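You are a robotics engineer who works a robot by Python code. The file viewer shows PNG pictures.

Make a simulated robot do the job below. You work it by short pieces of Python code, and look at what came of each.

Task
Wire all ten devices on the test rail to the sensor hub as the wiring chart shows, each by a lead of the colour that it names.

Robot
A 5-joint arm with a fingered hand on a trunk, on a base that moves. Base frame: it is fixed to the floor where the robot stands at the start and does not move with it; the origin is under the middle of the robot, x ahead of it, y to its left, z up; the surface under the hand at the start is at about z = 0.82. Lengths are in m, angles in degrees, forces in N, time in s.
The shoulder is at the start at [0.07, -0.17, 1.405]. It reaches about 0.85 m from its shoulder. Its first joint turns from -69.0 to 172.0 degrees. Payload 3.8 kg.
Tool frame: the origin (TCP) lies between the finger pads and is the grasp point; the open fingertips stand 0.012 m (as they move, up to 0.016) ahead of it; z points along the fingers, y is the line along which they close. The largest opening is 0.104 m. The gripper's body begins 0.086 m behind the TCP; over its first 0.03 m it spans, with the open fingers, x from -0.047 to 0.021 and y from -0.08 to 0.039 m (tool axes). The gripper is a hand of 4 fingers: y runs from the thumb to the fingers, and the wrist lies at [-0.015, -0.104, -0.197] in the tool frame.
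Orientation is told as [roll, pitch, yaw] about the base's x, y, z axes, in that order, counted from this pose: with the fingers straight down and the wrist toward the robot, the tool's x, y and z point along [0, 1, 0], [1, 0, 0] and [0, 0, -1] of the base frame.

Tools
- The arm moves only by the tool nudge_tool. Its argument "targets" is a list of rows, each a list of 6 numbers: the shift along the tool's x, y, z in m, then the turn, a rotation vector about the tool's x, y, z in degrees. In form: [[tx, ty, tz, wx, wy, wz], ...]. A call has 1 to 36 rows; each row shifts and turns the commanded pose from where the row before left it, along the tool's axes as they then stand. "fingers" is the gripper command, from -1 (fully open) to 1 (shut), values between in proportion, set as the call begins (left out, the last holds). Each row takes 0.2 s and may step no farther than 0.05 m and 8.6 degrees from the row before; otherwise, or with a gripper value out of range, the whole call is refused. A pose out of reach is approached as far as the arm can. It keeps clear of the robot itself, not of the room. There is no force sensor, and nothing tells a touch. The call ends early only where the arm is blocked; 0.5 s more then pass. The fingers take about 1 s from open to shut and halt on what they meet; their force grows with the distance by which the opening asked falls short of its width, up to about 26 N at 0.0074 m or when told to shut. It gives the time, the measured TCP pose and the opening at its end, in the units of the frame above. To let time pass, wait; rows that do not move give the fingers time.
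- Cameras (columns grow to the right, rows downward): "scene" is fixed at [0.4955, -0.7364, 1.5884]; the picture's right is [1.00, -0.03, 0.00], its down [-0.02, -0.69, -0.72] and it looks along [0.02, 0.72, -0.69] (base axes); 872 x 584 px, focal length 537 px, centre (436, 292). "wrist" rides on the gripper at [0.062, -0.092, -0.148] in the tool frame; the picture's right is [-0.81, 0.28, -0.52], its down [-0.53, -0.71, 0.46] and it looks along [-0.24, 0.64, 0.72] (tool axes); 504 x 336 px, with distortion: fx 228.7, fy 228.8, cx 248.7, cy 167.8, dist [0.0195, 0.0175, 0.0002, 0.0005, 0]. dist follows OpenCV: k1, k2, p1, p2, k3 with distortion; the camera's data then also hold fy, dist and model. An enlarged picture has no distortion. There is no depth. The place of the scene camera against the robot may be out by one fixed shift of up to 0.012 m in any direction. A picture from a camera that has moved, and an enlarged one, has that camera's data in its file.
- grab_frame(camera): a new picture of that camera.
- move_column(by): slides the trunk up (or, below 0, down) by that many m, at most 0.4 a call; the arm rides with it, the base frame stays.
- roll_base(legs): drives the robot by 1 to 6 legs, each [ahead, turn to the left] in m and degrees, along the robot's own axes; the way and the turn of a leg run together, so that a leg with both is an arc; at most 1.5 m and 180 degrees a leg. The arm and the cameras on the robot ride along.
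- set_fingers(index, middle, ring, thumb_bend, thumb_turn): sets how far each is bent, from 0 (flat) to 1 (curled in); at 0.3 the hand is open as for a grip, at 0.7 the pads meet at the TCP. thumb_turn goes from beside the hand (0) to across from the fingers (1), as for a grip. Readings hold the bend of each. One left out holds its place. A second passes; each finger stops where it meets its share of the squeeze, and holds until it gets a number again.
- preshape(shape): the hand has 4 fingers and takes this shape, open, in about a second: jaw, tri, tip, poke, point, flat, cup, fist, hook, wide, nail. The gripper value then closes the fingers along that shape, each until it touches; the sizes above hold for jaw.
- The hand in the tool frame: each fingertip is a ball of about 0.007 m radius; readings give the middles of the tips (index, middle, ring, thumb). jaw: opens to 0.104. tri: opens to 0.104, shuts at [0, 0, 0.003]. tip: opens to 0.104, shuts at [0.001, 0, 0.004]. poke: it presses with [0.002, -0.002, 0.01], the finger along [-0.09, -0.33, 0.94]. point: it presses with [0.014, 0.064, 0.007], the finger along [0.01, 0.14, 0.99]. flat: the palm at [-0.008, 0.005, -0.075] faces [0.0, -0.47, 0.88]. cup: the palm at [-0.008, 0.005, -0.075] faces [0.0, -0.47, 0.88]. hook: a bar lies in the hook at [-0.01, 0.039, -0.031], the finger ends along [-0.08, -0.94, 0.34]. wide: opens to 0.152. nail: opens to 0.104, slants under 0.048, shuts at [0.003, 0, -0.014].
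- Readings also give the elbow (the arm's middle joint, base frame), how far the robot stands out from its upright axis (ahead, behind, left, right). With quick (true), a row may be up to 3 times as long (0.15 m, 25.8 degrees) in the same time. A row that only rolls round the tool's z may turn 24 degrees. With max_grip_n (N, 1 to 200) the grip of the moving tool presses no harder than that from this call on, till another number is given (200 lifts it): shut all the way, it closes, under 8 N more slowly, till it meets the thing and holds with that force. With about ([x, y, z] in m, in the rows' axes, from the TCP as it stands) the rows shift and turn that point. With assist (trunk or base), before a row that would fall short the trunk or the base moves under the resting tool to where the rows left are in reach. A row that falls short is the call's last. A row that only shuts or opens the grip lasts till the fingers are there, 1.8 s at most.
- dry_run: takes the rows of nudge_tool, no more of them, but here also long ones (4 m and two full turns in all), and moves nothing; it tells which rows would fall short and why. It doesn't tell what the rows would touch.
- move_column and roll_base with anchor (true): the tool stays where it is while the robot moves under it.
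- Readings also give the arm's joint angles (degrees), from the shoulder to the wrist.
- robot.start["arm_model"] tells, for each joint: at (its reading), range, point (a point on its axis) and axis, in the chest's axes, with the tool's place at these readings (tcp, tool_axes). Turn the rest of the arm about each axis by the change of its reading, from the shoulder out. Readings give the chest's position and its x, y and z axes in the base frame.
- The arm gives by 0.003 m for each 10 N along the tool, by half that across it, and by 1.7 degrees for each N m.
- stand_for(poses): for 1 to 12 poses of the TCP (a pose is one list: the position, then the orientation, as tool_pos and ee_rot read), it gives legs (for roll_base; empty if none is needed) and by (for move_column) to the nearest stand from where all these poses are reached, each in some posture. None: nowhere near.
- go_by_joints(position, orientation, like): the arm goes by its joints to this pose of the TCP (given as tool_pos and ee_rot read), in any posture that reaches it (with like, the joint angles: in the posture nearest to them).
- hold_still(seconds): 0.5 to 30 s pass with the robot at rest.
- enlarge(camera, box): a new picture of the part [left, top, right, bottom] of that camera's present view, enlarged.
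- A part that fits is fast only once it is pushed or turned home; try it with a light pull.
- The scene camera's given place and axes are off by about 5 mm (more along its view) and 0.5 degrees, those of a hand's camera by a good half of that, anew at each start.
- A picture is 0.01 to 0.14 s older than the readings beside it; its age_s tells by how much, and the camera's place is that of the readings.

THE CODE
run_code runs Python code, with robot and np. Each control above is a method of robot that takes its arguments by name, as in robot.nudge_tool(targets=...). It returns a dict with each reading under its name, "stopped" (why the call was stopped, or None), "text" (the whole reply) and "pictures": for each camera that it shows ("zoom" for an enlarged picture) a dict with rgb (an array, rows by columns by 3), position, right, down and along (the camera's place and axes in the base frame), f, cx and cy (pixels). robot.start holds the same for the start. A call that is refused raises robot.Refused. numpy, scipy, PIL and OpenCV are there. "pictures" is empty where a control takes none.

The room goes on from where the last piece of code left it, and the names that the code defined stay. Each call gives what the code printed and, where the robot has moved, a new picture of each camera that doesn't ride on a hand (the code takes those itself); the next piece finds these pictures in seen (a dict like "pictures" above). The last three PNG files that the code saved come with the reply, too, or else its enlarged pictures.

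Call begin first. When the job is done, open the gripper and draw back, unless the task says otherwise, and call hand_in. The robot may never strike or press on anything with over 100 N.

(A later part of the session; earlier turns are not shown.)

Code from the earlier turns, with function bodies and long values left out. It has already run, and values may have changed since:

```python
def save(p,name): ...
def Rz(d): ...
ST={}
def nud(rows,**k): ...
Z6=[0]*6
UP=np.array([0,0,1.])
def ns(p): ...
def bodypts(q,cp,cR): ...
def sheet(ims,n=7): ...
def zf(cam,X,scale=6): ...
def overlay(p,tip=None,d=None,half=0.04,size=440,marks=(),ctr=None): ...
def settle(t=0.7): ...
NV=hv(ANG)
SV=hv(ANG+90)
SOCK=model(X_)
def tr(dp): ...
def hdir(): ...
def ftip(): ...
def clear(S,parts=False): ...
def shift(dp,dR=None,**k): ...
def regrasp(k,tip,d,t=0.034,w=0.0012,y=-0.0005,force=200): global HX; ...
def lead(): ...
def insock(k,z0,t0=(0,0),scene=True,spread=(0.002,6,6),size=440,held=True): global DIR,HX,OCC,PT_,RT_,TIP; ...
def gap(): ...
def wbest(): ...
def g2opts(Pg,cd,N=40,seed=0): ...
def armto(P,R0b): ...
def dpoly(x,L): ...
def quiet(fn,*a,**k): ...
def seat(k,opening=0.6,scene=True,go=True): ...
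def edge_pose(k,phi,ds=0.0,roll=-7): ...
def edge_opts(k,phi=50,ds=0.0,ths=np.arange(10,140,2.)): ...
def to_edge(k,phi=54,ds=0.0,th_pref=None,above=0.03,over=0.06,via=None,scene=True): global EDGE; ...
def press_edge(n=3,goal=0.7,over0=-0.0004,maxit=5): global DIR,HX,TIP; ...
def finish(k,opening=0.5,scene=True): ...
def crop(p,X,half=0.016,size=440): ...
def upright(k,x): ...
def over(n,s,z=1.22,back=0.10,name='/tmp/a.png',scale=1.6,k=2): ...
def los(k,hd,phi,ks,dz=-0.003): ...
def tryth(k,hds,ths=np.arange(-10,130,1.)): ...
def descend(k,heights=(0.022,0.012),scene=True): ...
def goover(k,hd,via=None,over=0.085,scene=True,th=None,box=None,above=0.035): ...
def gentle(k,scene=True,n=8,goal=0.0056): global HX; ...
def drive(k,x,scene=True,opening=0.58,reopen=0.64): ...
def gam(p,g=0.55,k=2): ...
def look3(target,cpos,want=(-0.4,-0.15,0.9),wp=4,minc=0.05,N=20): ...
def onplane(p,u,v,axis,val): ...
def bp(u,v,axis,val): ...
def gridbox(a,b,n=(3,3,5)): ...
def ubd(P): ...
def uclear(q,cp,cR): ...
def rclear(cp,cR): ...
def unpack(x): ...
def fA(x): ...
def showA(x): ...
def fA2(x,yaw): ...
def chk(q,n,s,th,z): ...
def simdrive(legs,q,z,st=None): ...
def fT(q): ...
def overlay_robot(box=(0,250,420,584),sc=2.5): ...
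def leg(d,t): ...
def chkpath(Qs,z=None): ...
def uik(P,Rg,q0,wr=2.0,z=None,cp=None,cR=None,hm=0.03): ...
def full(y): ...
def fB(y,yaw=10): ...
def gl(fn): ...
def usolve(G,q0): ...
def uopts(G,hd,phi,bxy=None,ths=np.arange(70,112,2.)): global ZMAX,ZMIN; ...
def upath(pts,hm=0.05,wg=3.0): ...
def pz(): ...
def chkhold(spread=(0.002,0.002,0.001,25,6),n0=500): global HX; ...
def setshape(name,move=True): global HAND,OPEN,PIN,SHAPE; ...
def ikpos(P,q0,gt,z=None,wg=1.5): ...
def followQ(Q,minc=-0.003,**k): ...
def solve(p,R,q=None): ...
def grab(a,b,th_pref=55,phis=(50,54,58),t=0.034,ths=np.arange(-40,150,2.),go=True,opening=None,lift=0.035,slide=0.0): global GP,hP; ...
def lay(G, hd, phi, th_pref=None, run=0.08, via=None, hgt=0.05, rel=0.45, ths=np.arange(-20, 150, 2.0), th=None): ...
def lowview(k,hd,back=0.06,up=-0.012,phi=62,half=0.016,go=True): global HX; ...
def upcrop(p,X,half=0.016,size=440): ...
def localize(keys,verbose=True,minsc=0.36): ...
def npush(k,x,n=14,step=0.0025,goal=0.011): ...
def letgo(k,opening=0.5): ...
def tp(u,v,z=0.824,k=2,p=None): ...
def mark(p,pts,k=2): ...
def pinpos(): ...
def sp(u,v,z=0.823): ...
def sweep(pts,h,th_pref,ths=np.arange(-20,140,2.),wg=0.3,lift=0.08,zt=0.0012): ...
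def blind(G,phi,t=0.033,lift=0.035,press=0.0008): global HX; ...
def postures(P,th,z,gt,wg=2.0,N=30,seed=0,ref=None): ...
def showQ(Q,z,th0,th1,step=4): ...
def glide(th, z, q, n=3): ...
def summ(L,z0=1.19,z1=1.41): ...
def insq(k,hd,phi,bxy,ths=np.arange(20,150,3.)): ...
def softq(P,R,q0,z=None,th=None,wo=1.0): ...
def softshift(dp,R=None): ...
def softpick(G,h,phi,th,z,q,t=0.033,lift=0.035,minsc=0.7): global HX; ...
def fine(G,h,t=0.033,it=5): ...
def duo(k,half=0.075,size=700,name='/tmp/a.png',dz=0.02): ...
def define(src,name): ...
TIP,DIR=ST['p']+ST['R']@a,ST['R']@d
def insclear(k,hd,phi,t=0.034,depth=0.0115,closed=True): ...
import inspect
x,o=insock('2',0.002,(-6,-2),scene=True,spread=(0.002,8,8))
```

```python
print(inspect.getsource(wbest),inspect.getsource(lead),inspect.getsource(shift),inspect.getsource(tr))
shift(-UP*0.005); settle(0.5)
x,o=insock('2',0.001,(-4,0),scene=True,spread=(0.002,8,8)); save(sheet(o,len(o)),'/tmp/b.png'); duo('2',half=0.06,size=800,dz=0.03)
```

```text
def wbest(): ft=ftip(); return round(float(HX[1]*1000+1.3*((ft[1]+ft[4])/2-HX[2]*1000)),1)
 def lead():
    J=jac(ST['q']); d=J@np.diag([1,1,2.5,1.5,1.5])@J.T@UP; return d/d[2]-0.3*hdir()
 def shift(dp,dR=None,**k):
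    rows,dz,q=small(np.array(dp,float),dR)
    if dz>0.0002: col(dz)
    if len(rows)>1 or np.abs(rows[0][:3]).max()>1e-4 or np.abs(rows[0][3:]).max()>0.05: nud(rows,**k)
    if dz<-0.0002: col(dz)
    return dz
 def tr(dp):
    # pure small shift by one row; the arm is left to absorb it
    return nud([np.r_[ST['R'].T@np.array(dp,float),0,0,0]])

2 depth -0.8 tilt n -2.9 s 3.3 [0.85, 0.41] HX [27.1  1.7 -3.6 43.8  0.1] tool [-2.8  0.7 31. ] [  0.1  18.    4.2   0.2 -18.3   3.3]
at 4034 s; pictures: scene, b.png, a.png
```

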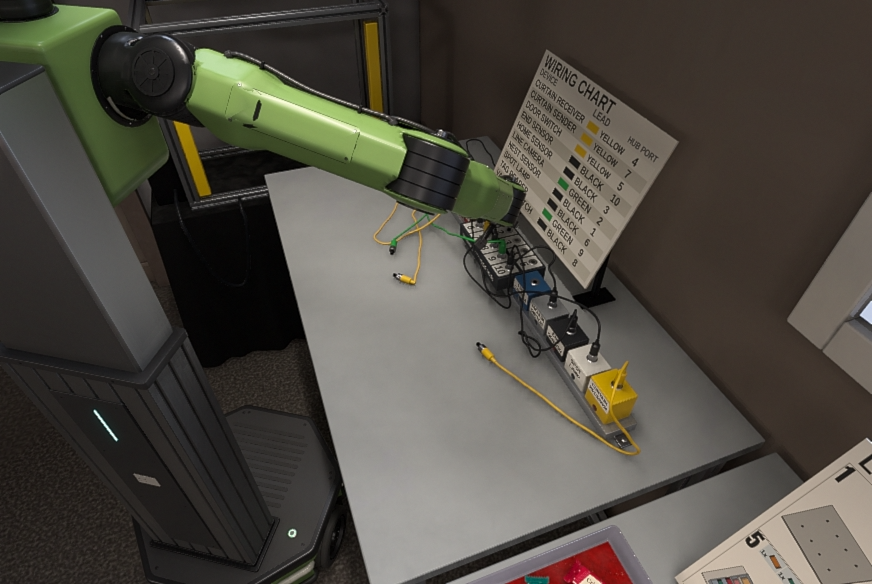

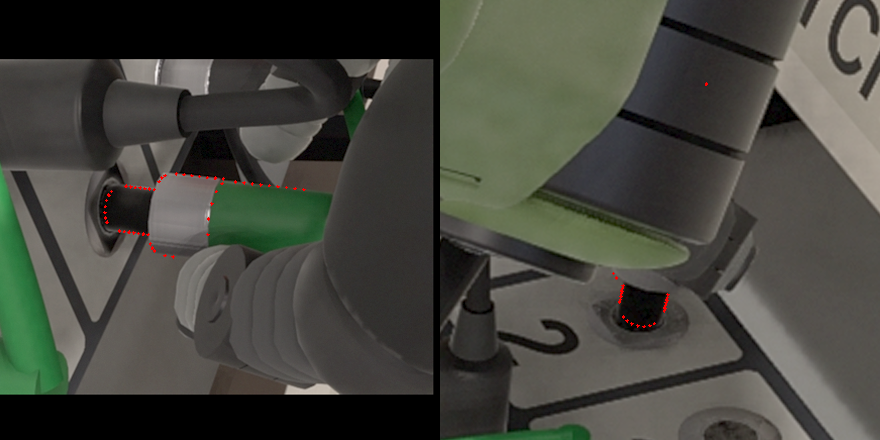

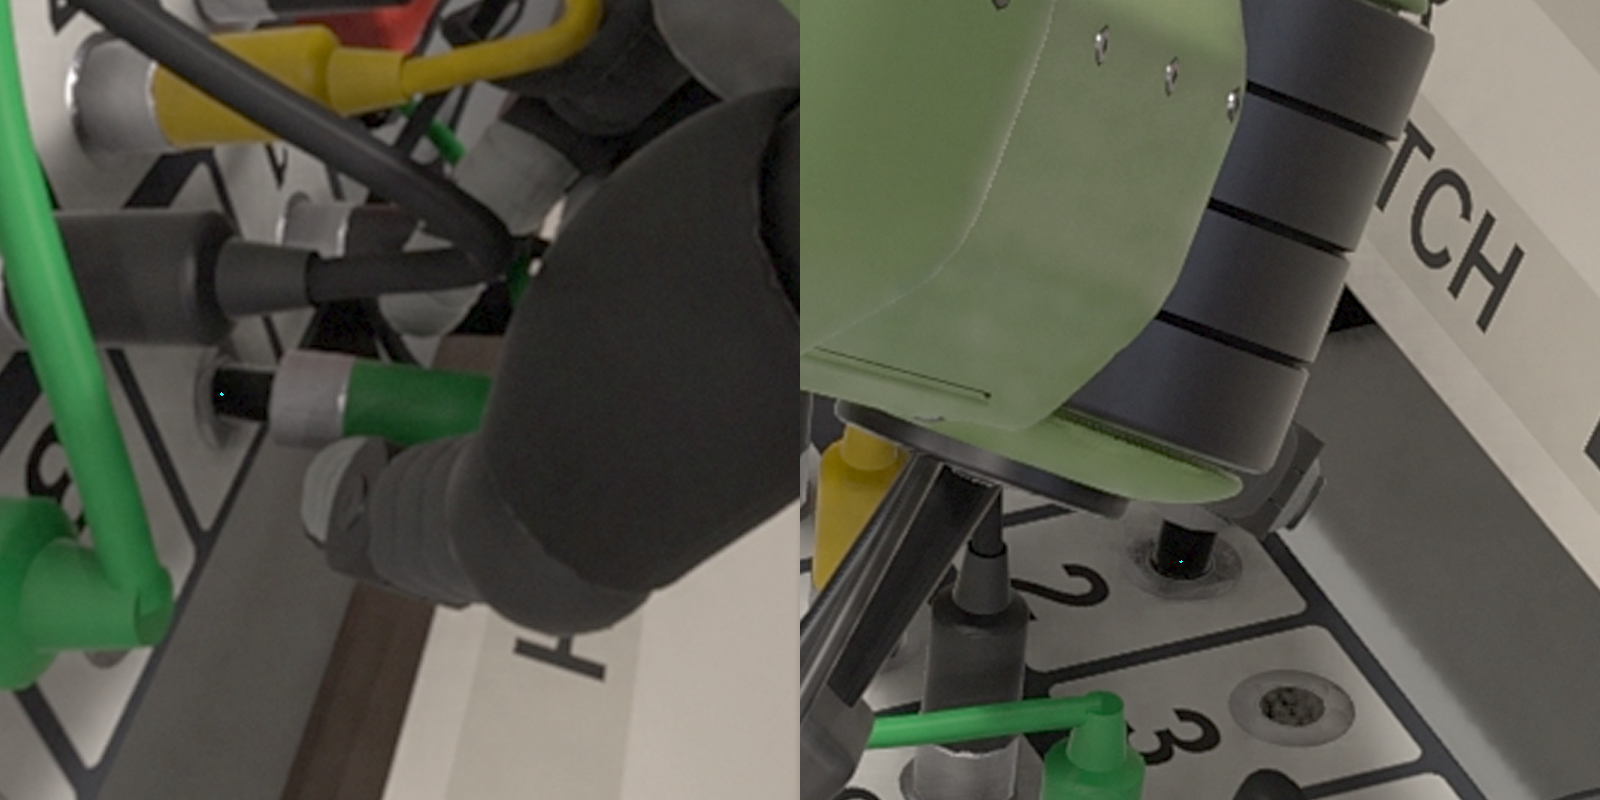

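```python
shift(hdir()*0.003); settle(0.5)
x,o=insock('2',0.0005,(-4,2),scene=True,spread=(0.0015,8,8)); save(sheet(o,len(o)),'/tmp/b.png'); duo('2',half=0.04,size=800,dz=0.02)
```

```text
2 depth 0.9 tilt n -10.2 s -1.8 [0.95, 0.39] HX [29.2  3.3 -1.7 51.9 -3.3] tool [-0.   1.4 31.3] [  0.2  17.2   4.    0.2 -18.3   3.3]
at 4036 s; pictures: scene, b.png, a.png
```

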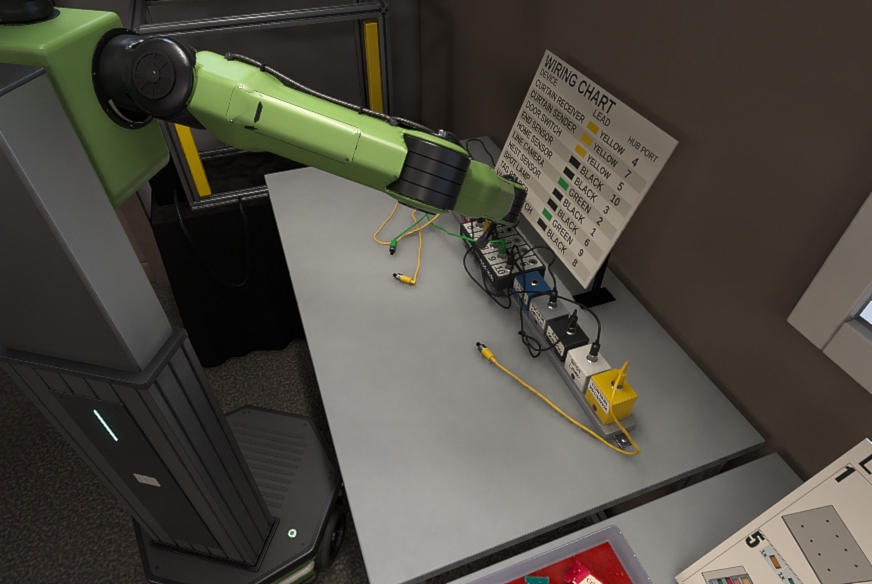

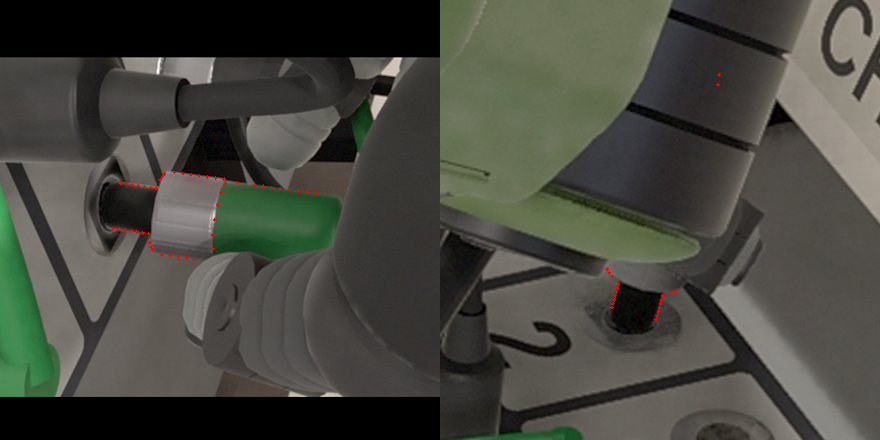

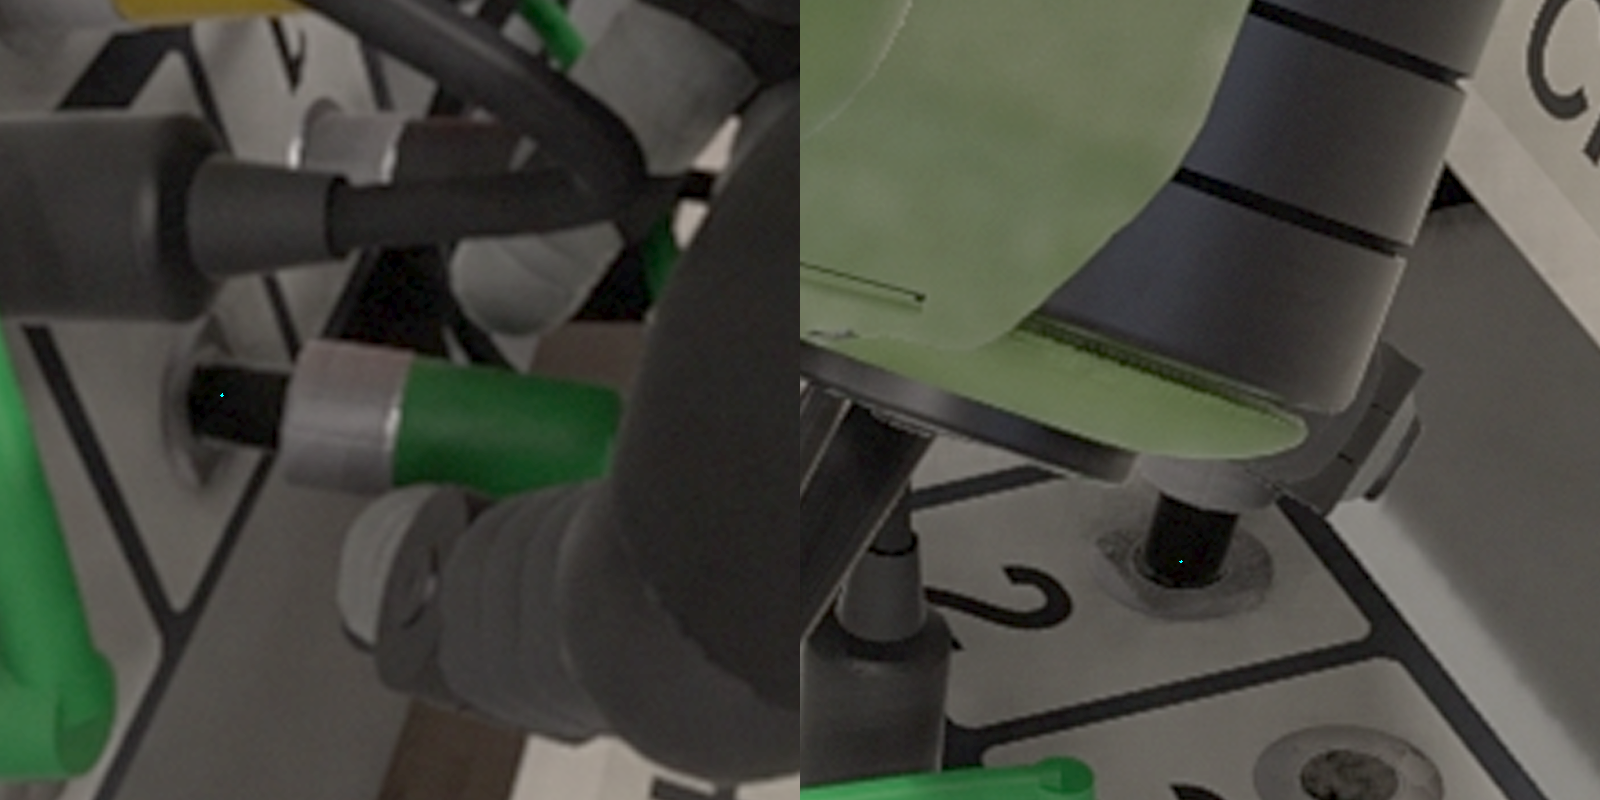

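```python
def pincrop(k,half=0.02,size=600,dz=0.008):
    X=SOCK[k]+UP*dz; return overlay(zf('scene',X,6),ctr=X,half=half,size=size,marks=[SOCK[k]])
i0=pincrop('2'); w0=upcrop(zf('wrist',SOCK['2']+UP*0.02,4.5),SOCK['2']+UP*0.02)
shift(hdir()*0.003+UP*0.003); settle(0.5)
i1=pincrop('2'); save(np.hstack([i0,i1]),'/tmp/b.png')
x,o=insock('2',0.0005,(-7,0),scene=True,spread=(0.001,5,5)); save(sheet(o,len(o)),'/tmp/a.png')
```

```text
2 depth -0.0 tilt n -12.8 s -0.1 [1.09, 0.46] HX [31.   1.6 -3.9 54.  -1.2] tool [ 2.9  3.  33.6] [  0.2  18.2   4.3   0.2 -18.3   3.3]
at 4038 s; pictures: scene, b.png, a.png
```

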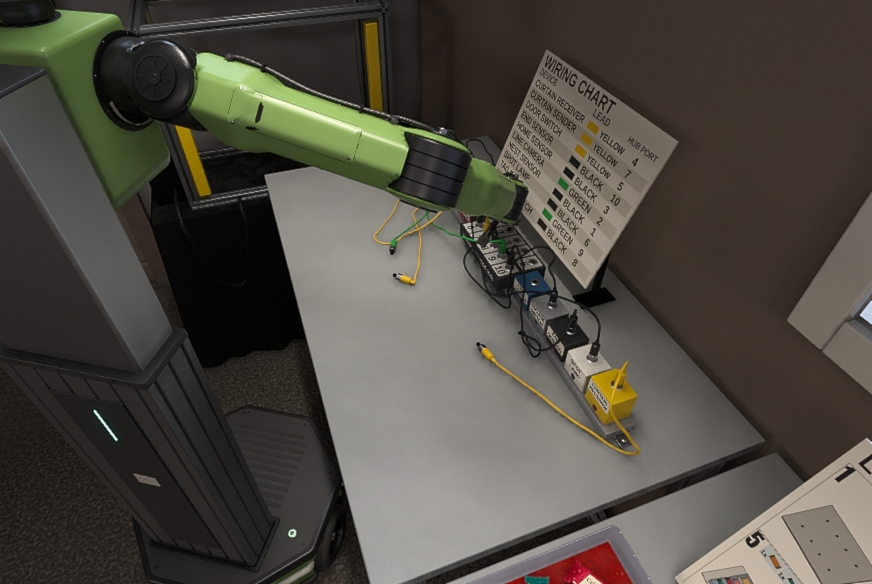

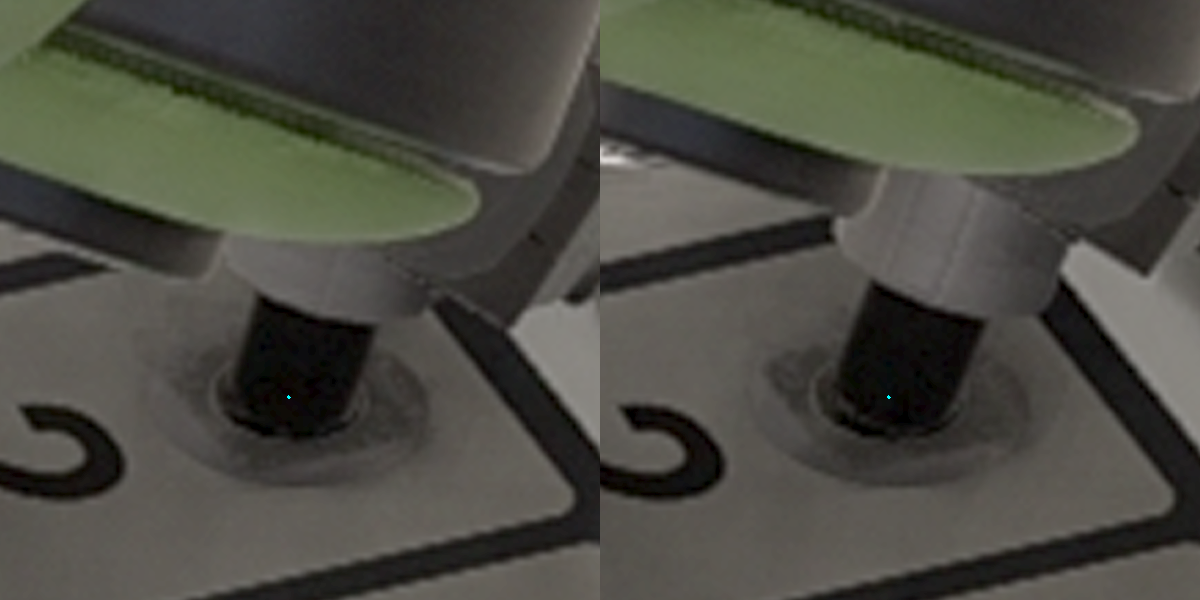

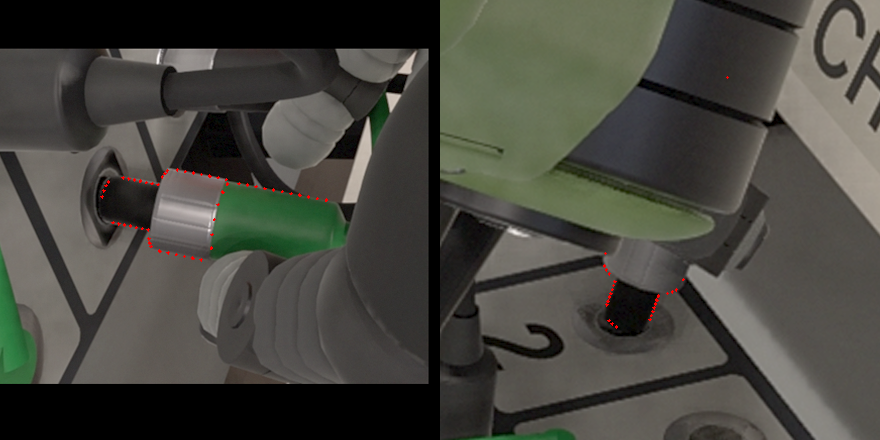

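```python
nud([Z6]*3,fingers=1,max_grip_n=5); settle(0.5); print(gap(),ftip())
x,o=insock('2',0.0005,(-12,-4),scene=True,spread=(0.001,6,6)); save(sheet(o,len(o)),'/tmp/a.png'); print(gap(),wbest())
```

```text
17.2 [  1.1   6.2   4.3   0.  -11.    2.9]
2 depth -0.2 tilt n -22.4 s -3.4 [0.79, 0.62] HX [30.   7.  -3.4 63.2 -2.3] tool [ 2.9  3.  33.5] [  1.1   6.2   4.3   0.  -11.    2.9]
17.2 8.4
at 4040 s; pictures: scene, a.png
```

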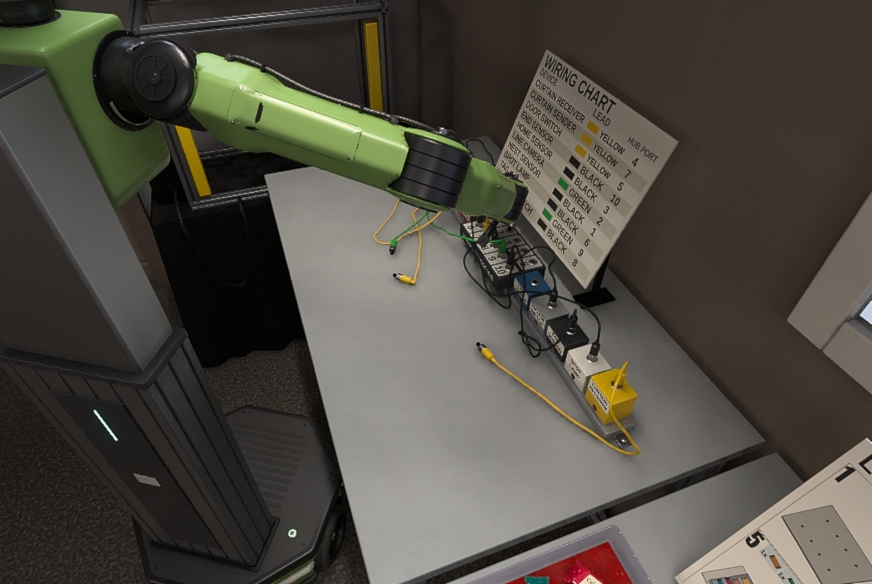

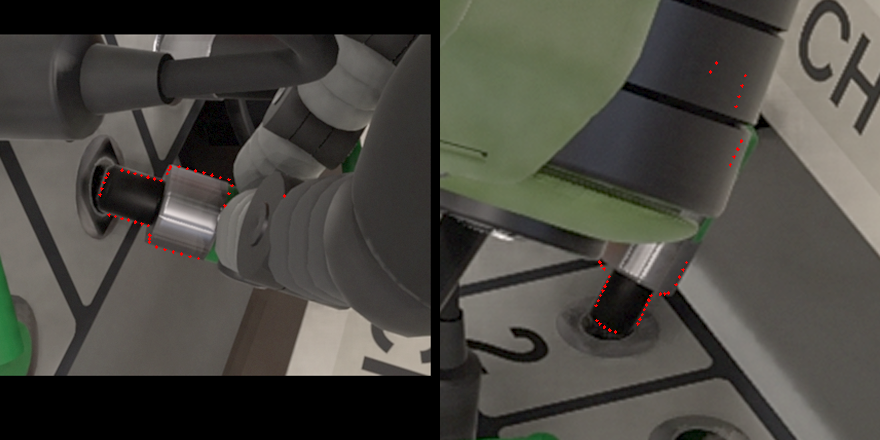

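```python
for f in (0.8,0.7,0.60):
    nud([Z6]*2,fingers=f); settle(0.5); print(f,gap(),ftip())
i0=pincrop('2',half=0.025,size=450)
shift(-NV*0.005-SV*0.002-UP*0.002); settle(0.5); i1=pincrop('2',half=0.025,size=450)
shift(-NV*0.005-SV*0.002-UP*0.005); settle(0.5); i2=pincrop('2',half=0.025,size=450)
save(np.hstack([i0,i1,i2]),'/tmp/b.png')
x,o=insock('2',0.0005,(-2,-2),scene=True,spread=(0.001,6,6)); save(sheet(o,len(o)),'/tmp/a.png')
```

```text
0.8 24.7 [  1.3  12.    4.6  -0.2 -12.7   3.1]
0.7 30.6 [  0.1  14.6   4.7  -0.5 -16.    4. ]
0.6 36.8 [ -0.2  18.8   4.    0.4 -18.    2.8]
2 depth 0.0 tilt n -10.0 s 9.0 [0.69, 0.28] HX [21.8  9.8 -6.4 49.1  7. ] tool [-8.7 -0.2 26.6] [  0.   17.6   5.    0.4 -18.    2.8]
at 4051 s; pictures: scene, b.png, a.png
```

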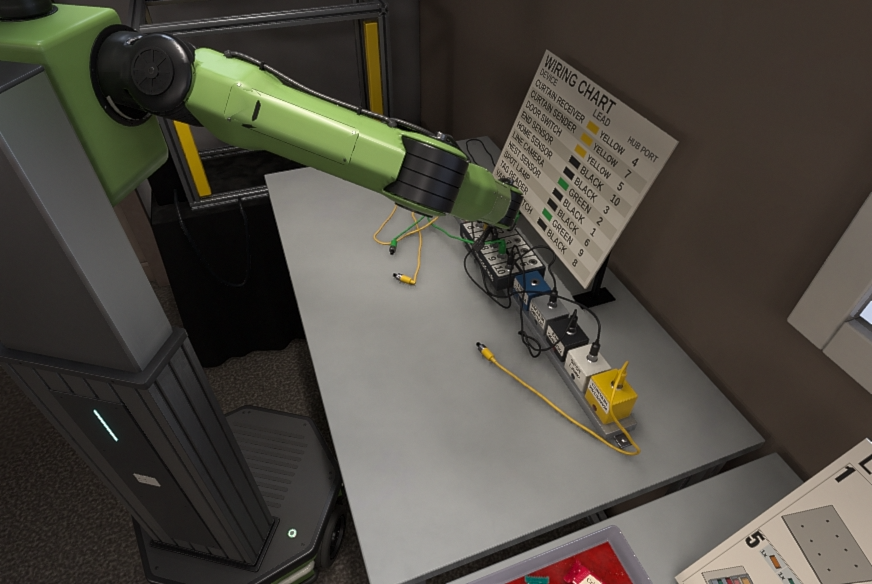

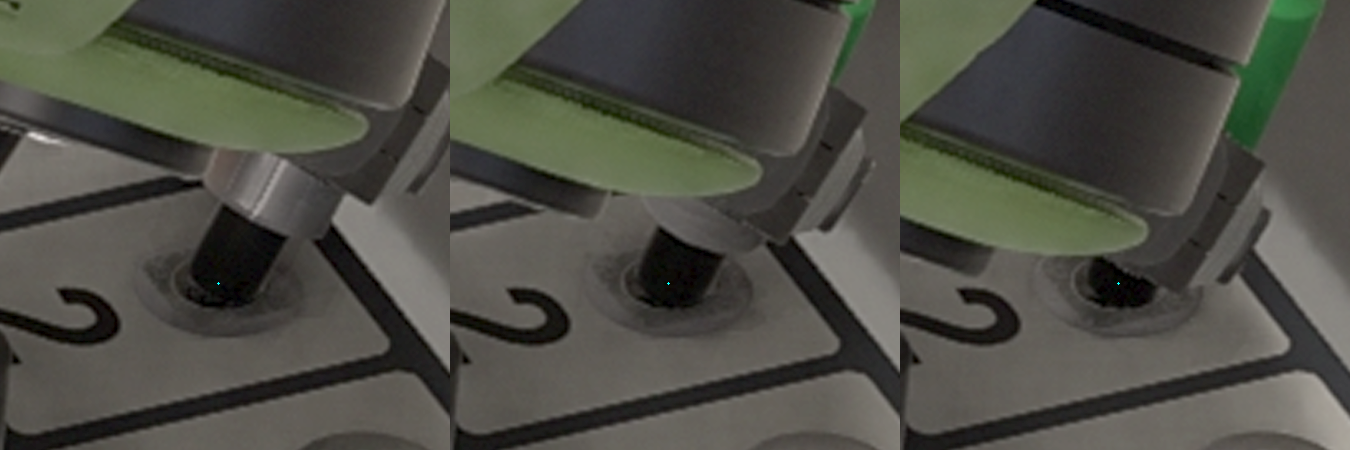

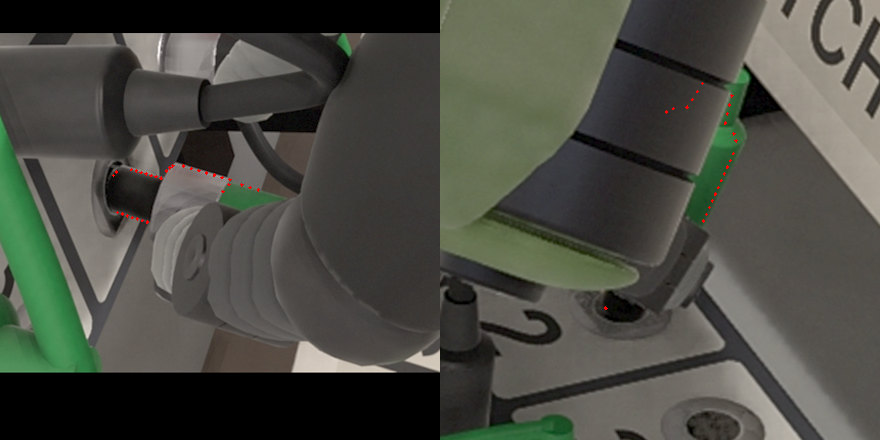

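```python
duo('2',half=0.07,size=850,dz=0.03); S=bodypts(ST['q'],ST['cp'],Rz(76)); print(np.round(clear(S)[:20],3))
```

```text
[0.009 0.015 0.013 0.006 0.017 0.021 0.013 0.008 0.01  0.025 0.015 0.018 0.025 0.034 0.045 0.026 0.041 0.059 0.072 0.092]
at 4051 s; pictures: a.png
```

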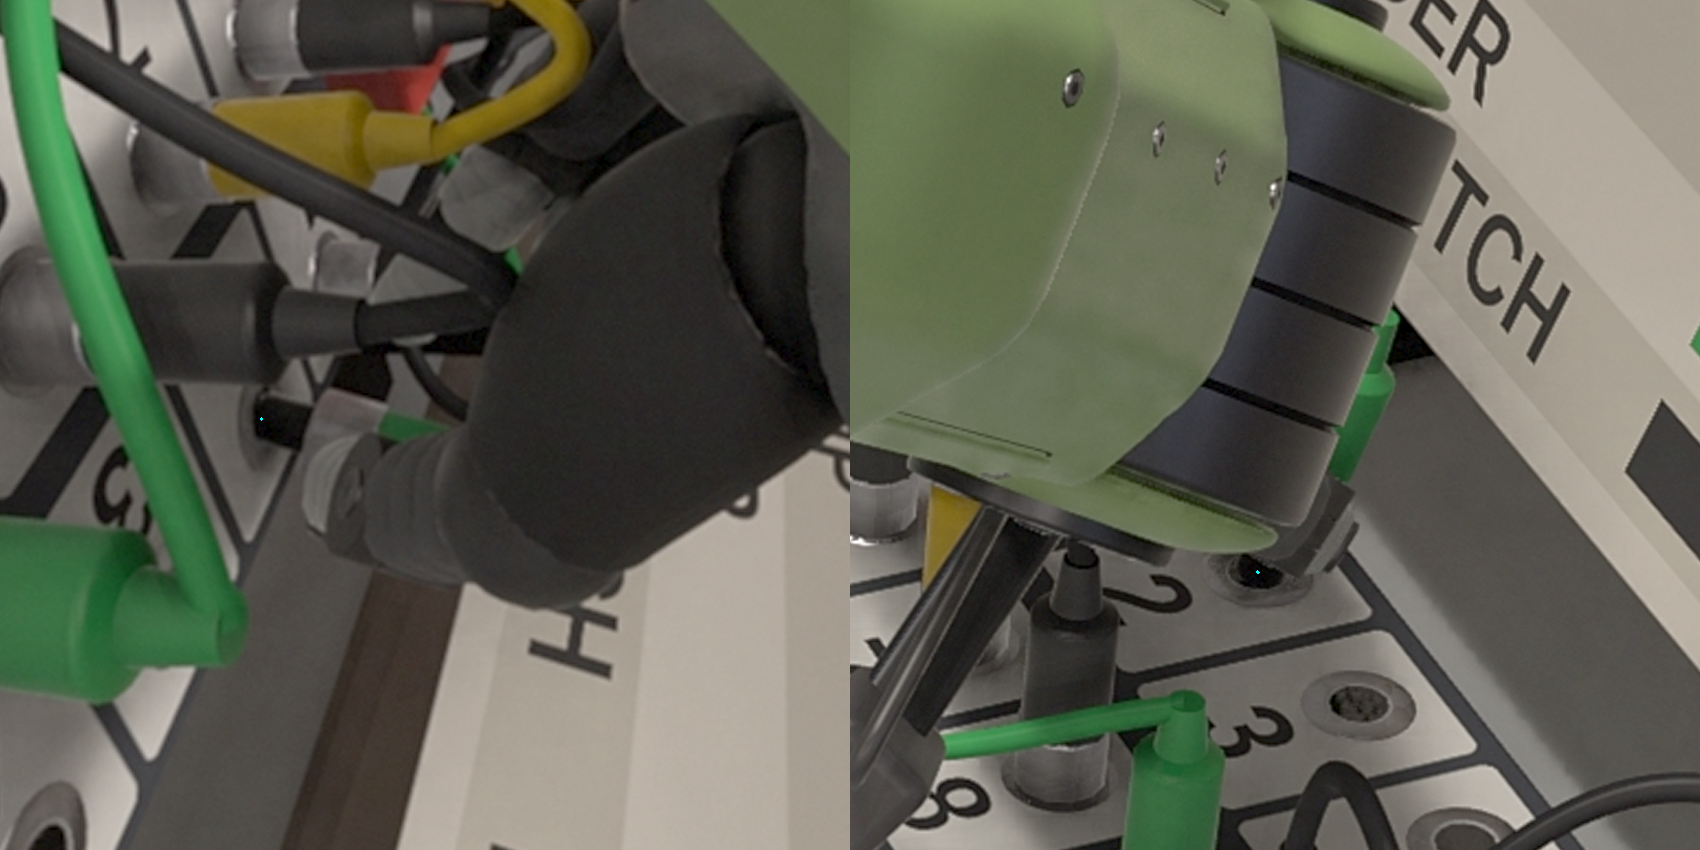

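```python
yv=ST['R'][:,1]*[1,1,0]; yv/=np.linalg.norm(yv); hv=np.cross(yv,UP); print(np.round(ns(hv),2),np.round(ns(yv),2))
shift(-yv*0.006+hv*0.001+UP*0.001); settle(0.5); x,o1=insock('2',0.0003,x[1:3],scene=True,spread=(0.001,5,5))
shift(hv*0.005); settle(0.5); x,o2=insock('2',0.0003,x[1:3],scene=True,spread=(0.001,5,5))
save(np.vstack([np.hstack(o1),np.hstack(o2)]),'/tmp/a.png')
```

```text
[ 0.98  0.2  -0.  ] [-0.2   0.98  0.  ]
2 depth 0.1 tilt n -10.7 s 8.4 [0.8, 0.11] HX [24.1  9.3  0.6 50.1  6.5] tool [-6.  -6.7 27.4] [ -0.5  17.    4.1  -0.2 -18.    3.2]
2 depth -0.0 tilt n -10.3 s 8.8 [0.96, 0.17] HX [25.2  4.1 -0.7 49.7  6.7] tool [-1.3 -4.7 28.1] [ -0.2  17.4   4.   -0.2 -18.    3.2]
at 4054 s; pictures: scene, a.png
```

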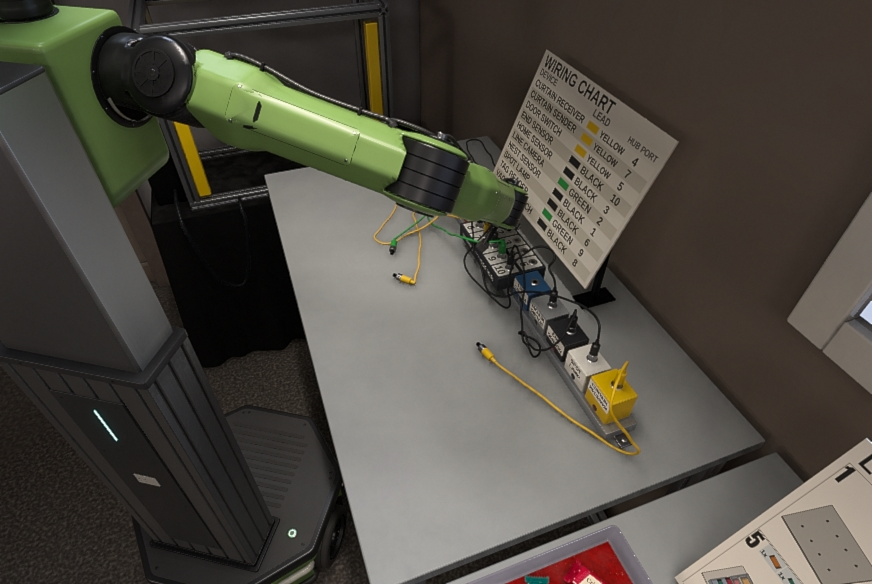

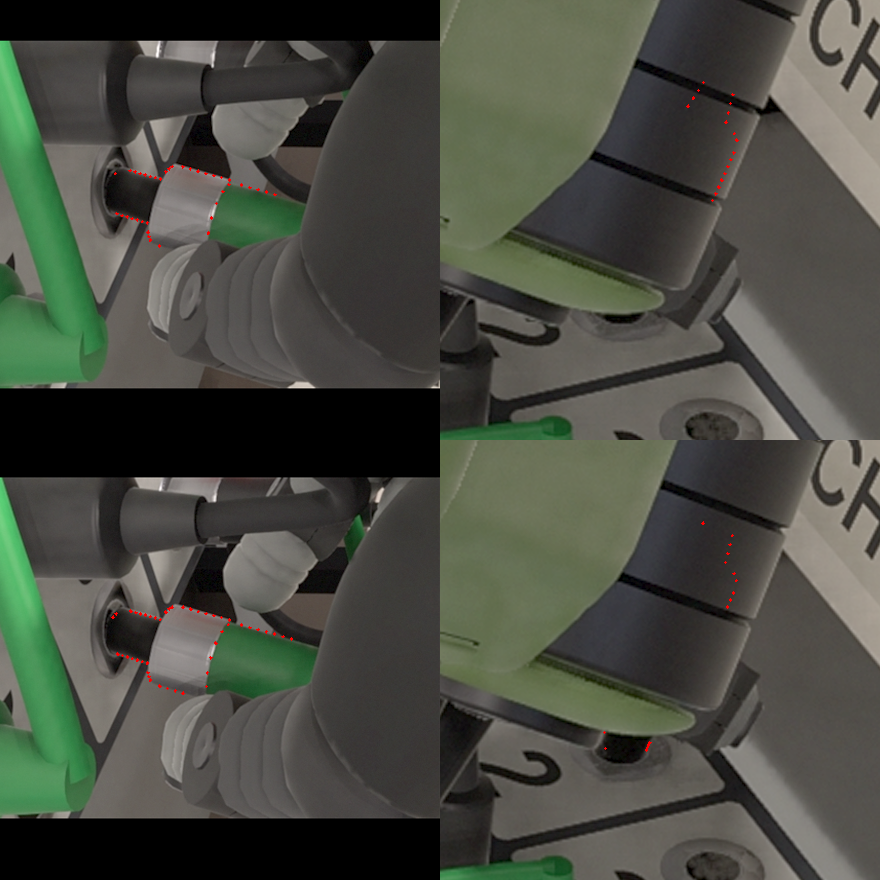

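```python
shift(hv*0.005-yv*0.001); settle(0.5); x,o2=insock('2',0.0003,x[1:3],scene=True,spread=(0.001,4,4))
save(np.hstack(o2),'/tmp/a.png')
```

```text
2 depth 0.0 tilt n -11.0 s 10.3 [1.06, 0.18] HX [25.  -0.6 -0.6 50.   8.3] tool [ 3.4 -4.5 27. ] [  0.4  18.3   4.5  -0.2 -18.    3.2]
at 4056 s; pictures: scene, a.png
```

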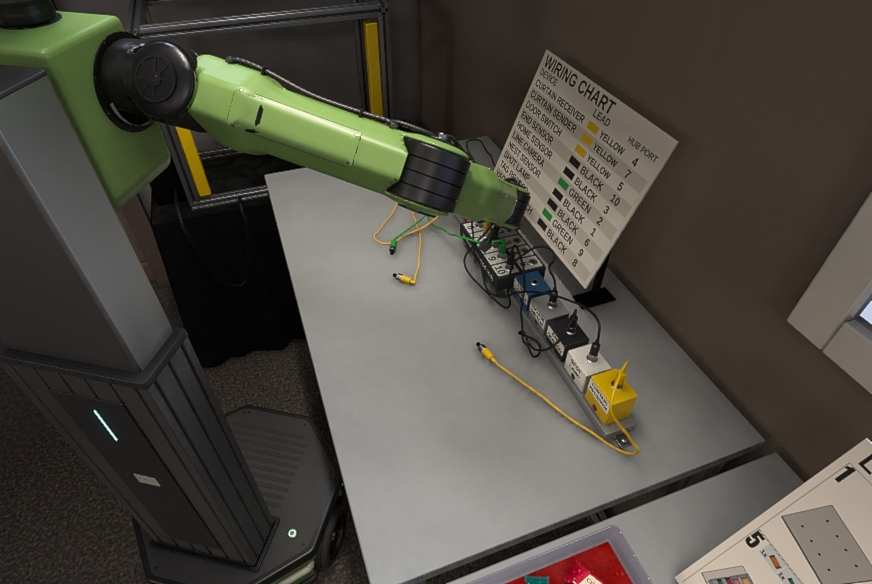

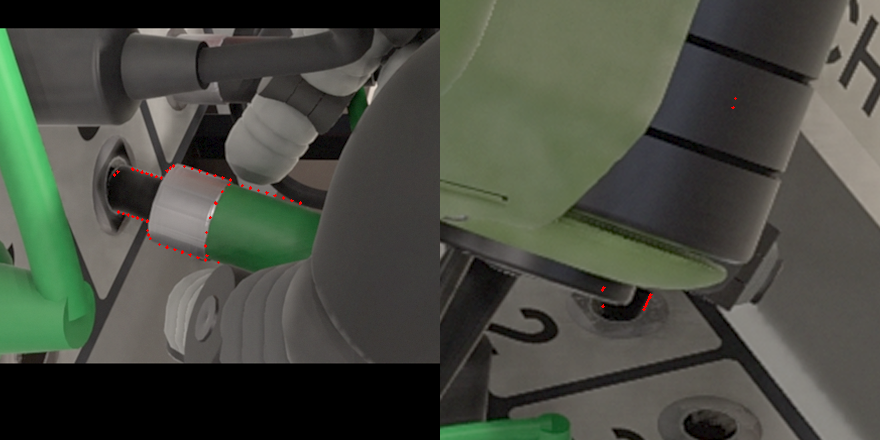

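```python
nud([Z6]*3,fingers=1,max_grip_n=5); settle(0.5); print(gap(),ftip())
x,o=insock('2',0.0003,(-10,7),scene=True,spread=(0.001,6,6)); save(sheet(o,len(o)),'/tmp/a.png'); print(gap(),wbest())
```

```text
24.7 [  1.7  12.5   3.9   0.3 -12.2   3.1]
2 depth 0.9 tilt n -12.7 s 6.8 [0.83, 0.14] HX [25.8  0.7  0.2 52.3  5.4] tool [ 3.4 -4.1 27.1] [  1.7  12.5   3.9   0.3 -12.2   3.1]
24.7 0.7
at 4058 s; pictures: scene, a.png
```

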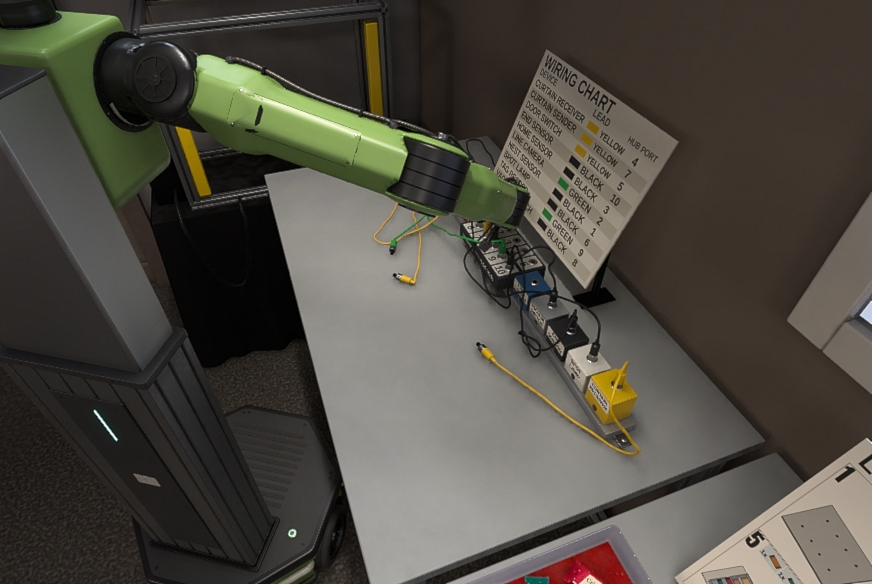

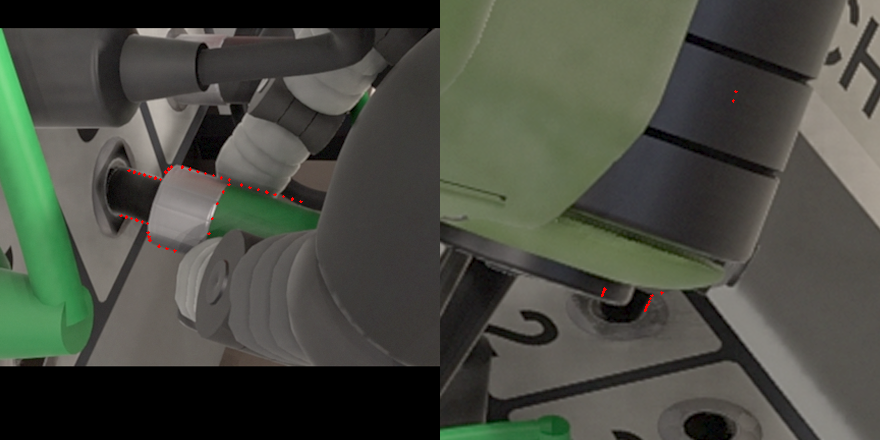

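```python
ims=[]
for i in range(3):
    d=np.r_[DIR[:2],0]*0.026; f=1/(3-i); shift(d*f-UP*0.0006); settle(0.5)
    x,o=insock('2',x[0]+0.0003,x[1:3]*(1-f),scene=True,spread=(0.001,4,4)); ims+=o
    if gap()<22: break
save(sheet(ims,4),'/tmp/a.png'); print(gap(),wbest())
```

```text
2 depth 1.2 tilt n -9.9 s 7.0 [0.79, 0.12] HX [25.4  1.6  0.1 49.8  4.9] tool [ 1.  -4.2 26.7] [  1.7  12.5   3.9   0.3 -12.2   3.1]
2 depth 1.9 tilt n -6.6 s 3.3 [0.75, 0.14] HX [24.9  1.9  0.1 47.3  0.8] tool [-0.6 -2.6 25.9] [  1.7  12.5   3.9  -1.3 -12.    2.9]
2 depth 1.5 tilt n 0.5 s 0.4 [0.69, 0.08] HX [24.9  2.9  0.7 40.9 -3.4] tool [-4.9 -1.9 26.3] [  1.   11.5   3.6  -2.3 -11.2   3.1]
22.7 2.2
at 4064 s; pictures: scene, a.png
```

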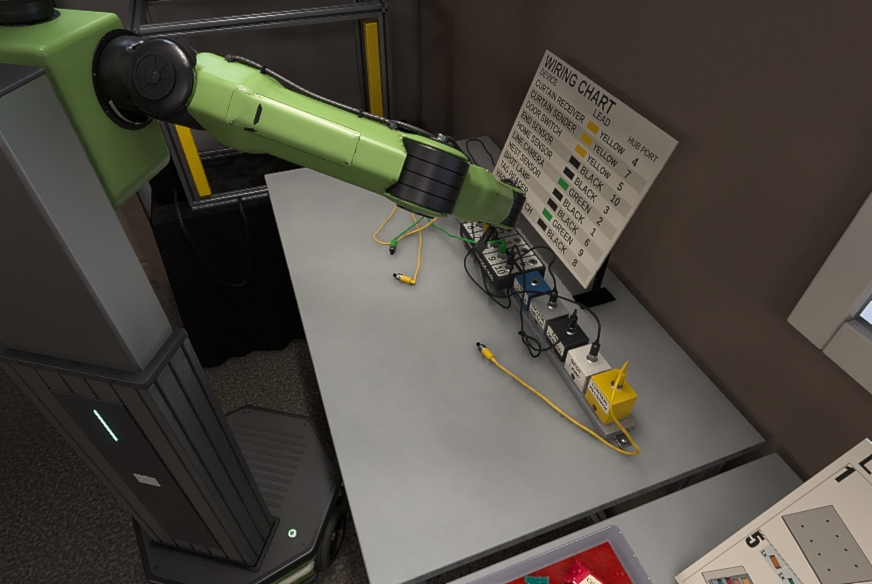

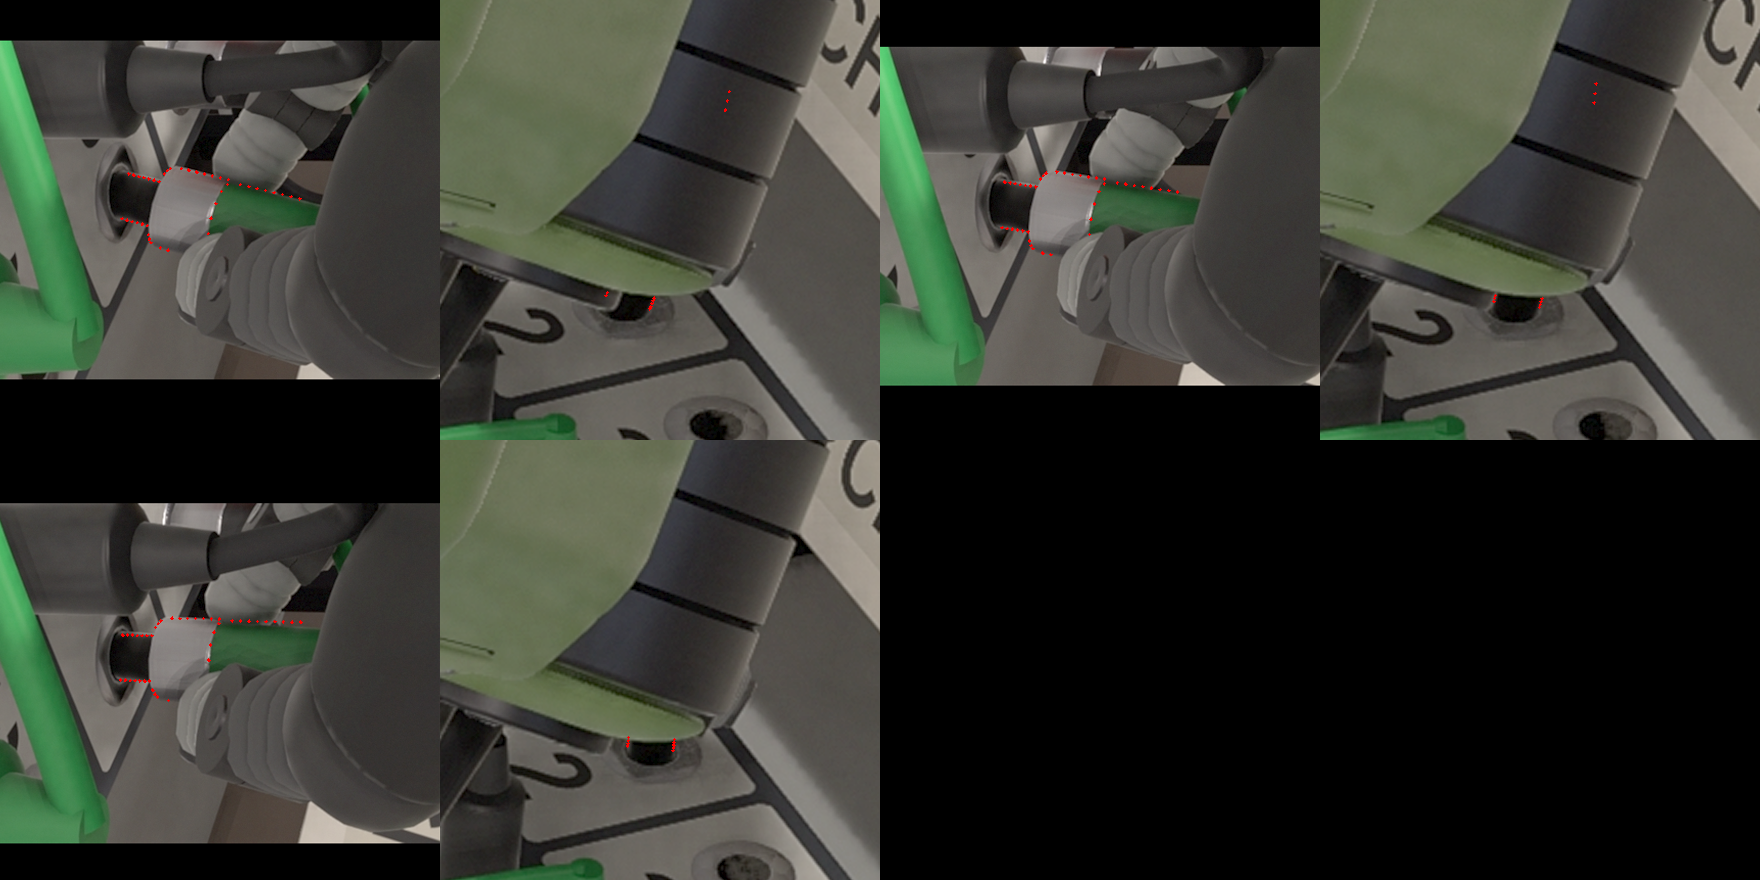

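```python
nud([Z6],fingers=1,max_grip_n=14); settle(0.5); ims=[]
for i in range(4):
    shift(-UP*0.0012+hv*0.0005); settle(0.5)
    x,o=insock('2',x[0]+0.0008,x[1:3],scene=True,spread=(0.0015,3,3)); ims+=o[:1]; print(gap(),wbest())
    if gap()<21.5 or wbest()>3.6: break
save(sheet(ims,4),'/tmp/a.png')
```

```text
2 depth 2.1 tilt n 0.2 s 0.8 [0.64, 0.09] HX [23.7  1.9 -0.7 41.  -2.9] tool [-3.8 -0.8 24.5] [  1.   11.3   3.9  -2.3 -11.2   3.1]
22.5 2.9
2 depth 2.5 tilt n -1.6 s -0.1 [0.68, 0.08] HX [23.8  2.3 -0.8 43.  -3.4] tool [-3.6 -0.2 24.4] [  1.   11.3   3.9  -2.3 -11.2   3.1]
22.5 3.5
2 depth 2.3 tilt n -1.9 s 0.5 [0.65, 0.09] HX [23.1  1.5 -1.3 43.2 -2.9] tool [-2.8  0.1 23.8] [  1.   11.3   3.9  -3.4 -11.7   2.5]
23.0 3.0
2 depth 2.8 tilt n -4.7 s -0.9 [0.63, 0.0] HX [23.6  1.9 -1.1 46.3 -4.2] tool [-1.9  0.4 23.8] [  1.   11.3   3.9  -2.5 -12.3   3.6]
23.6 2.7
at 4071 s; pictures: scene, a.png
```

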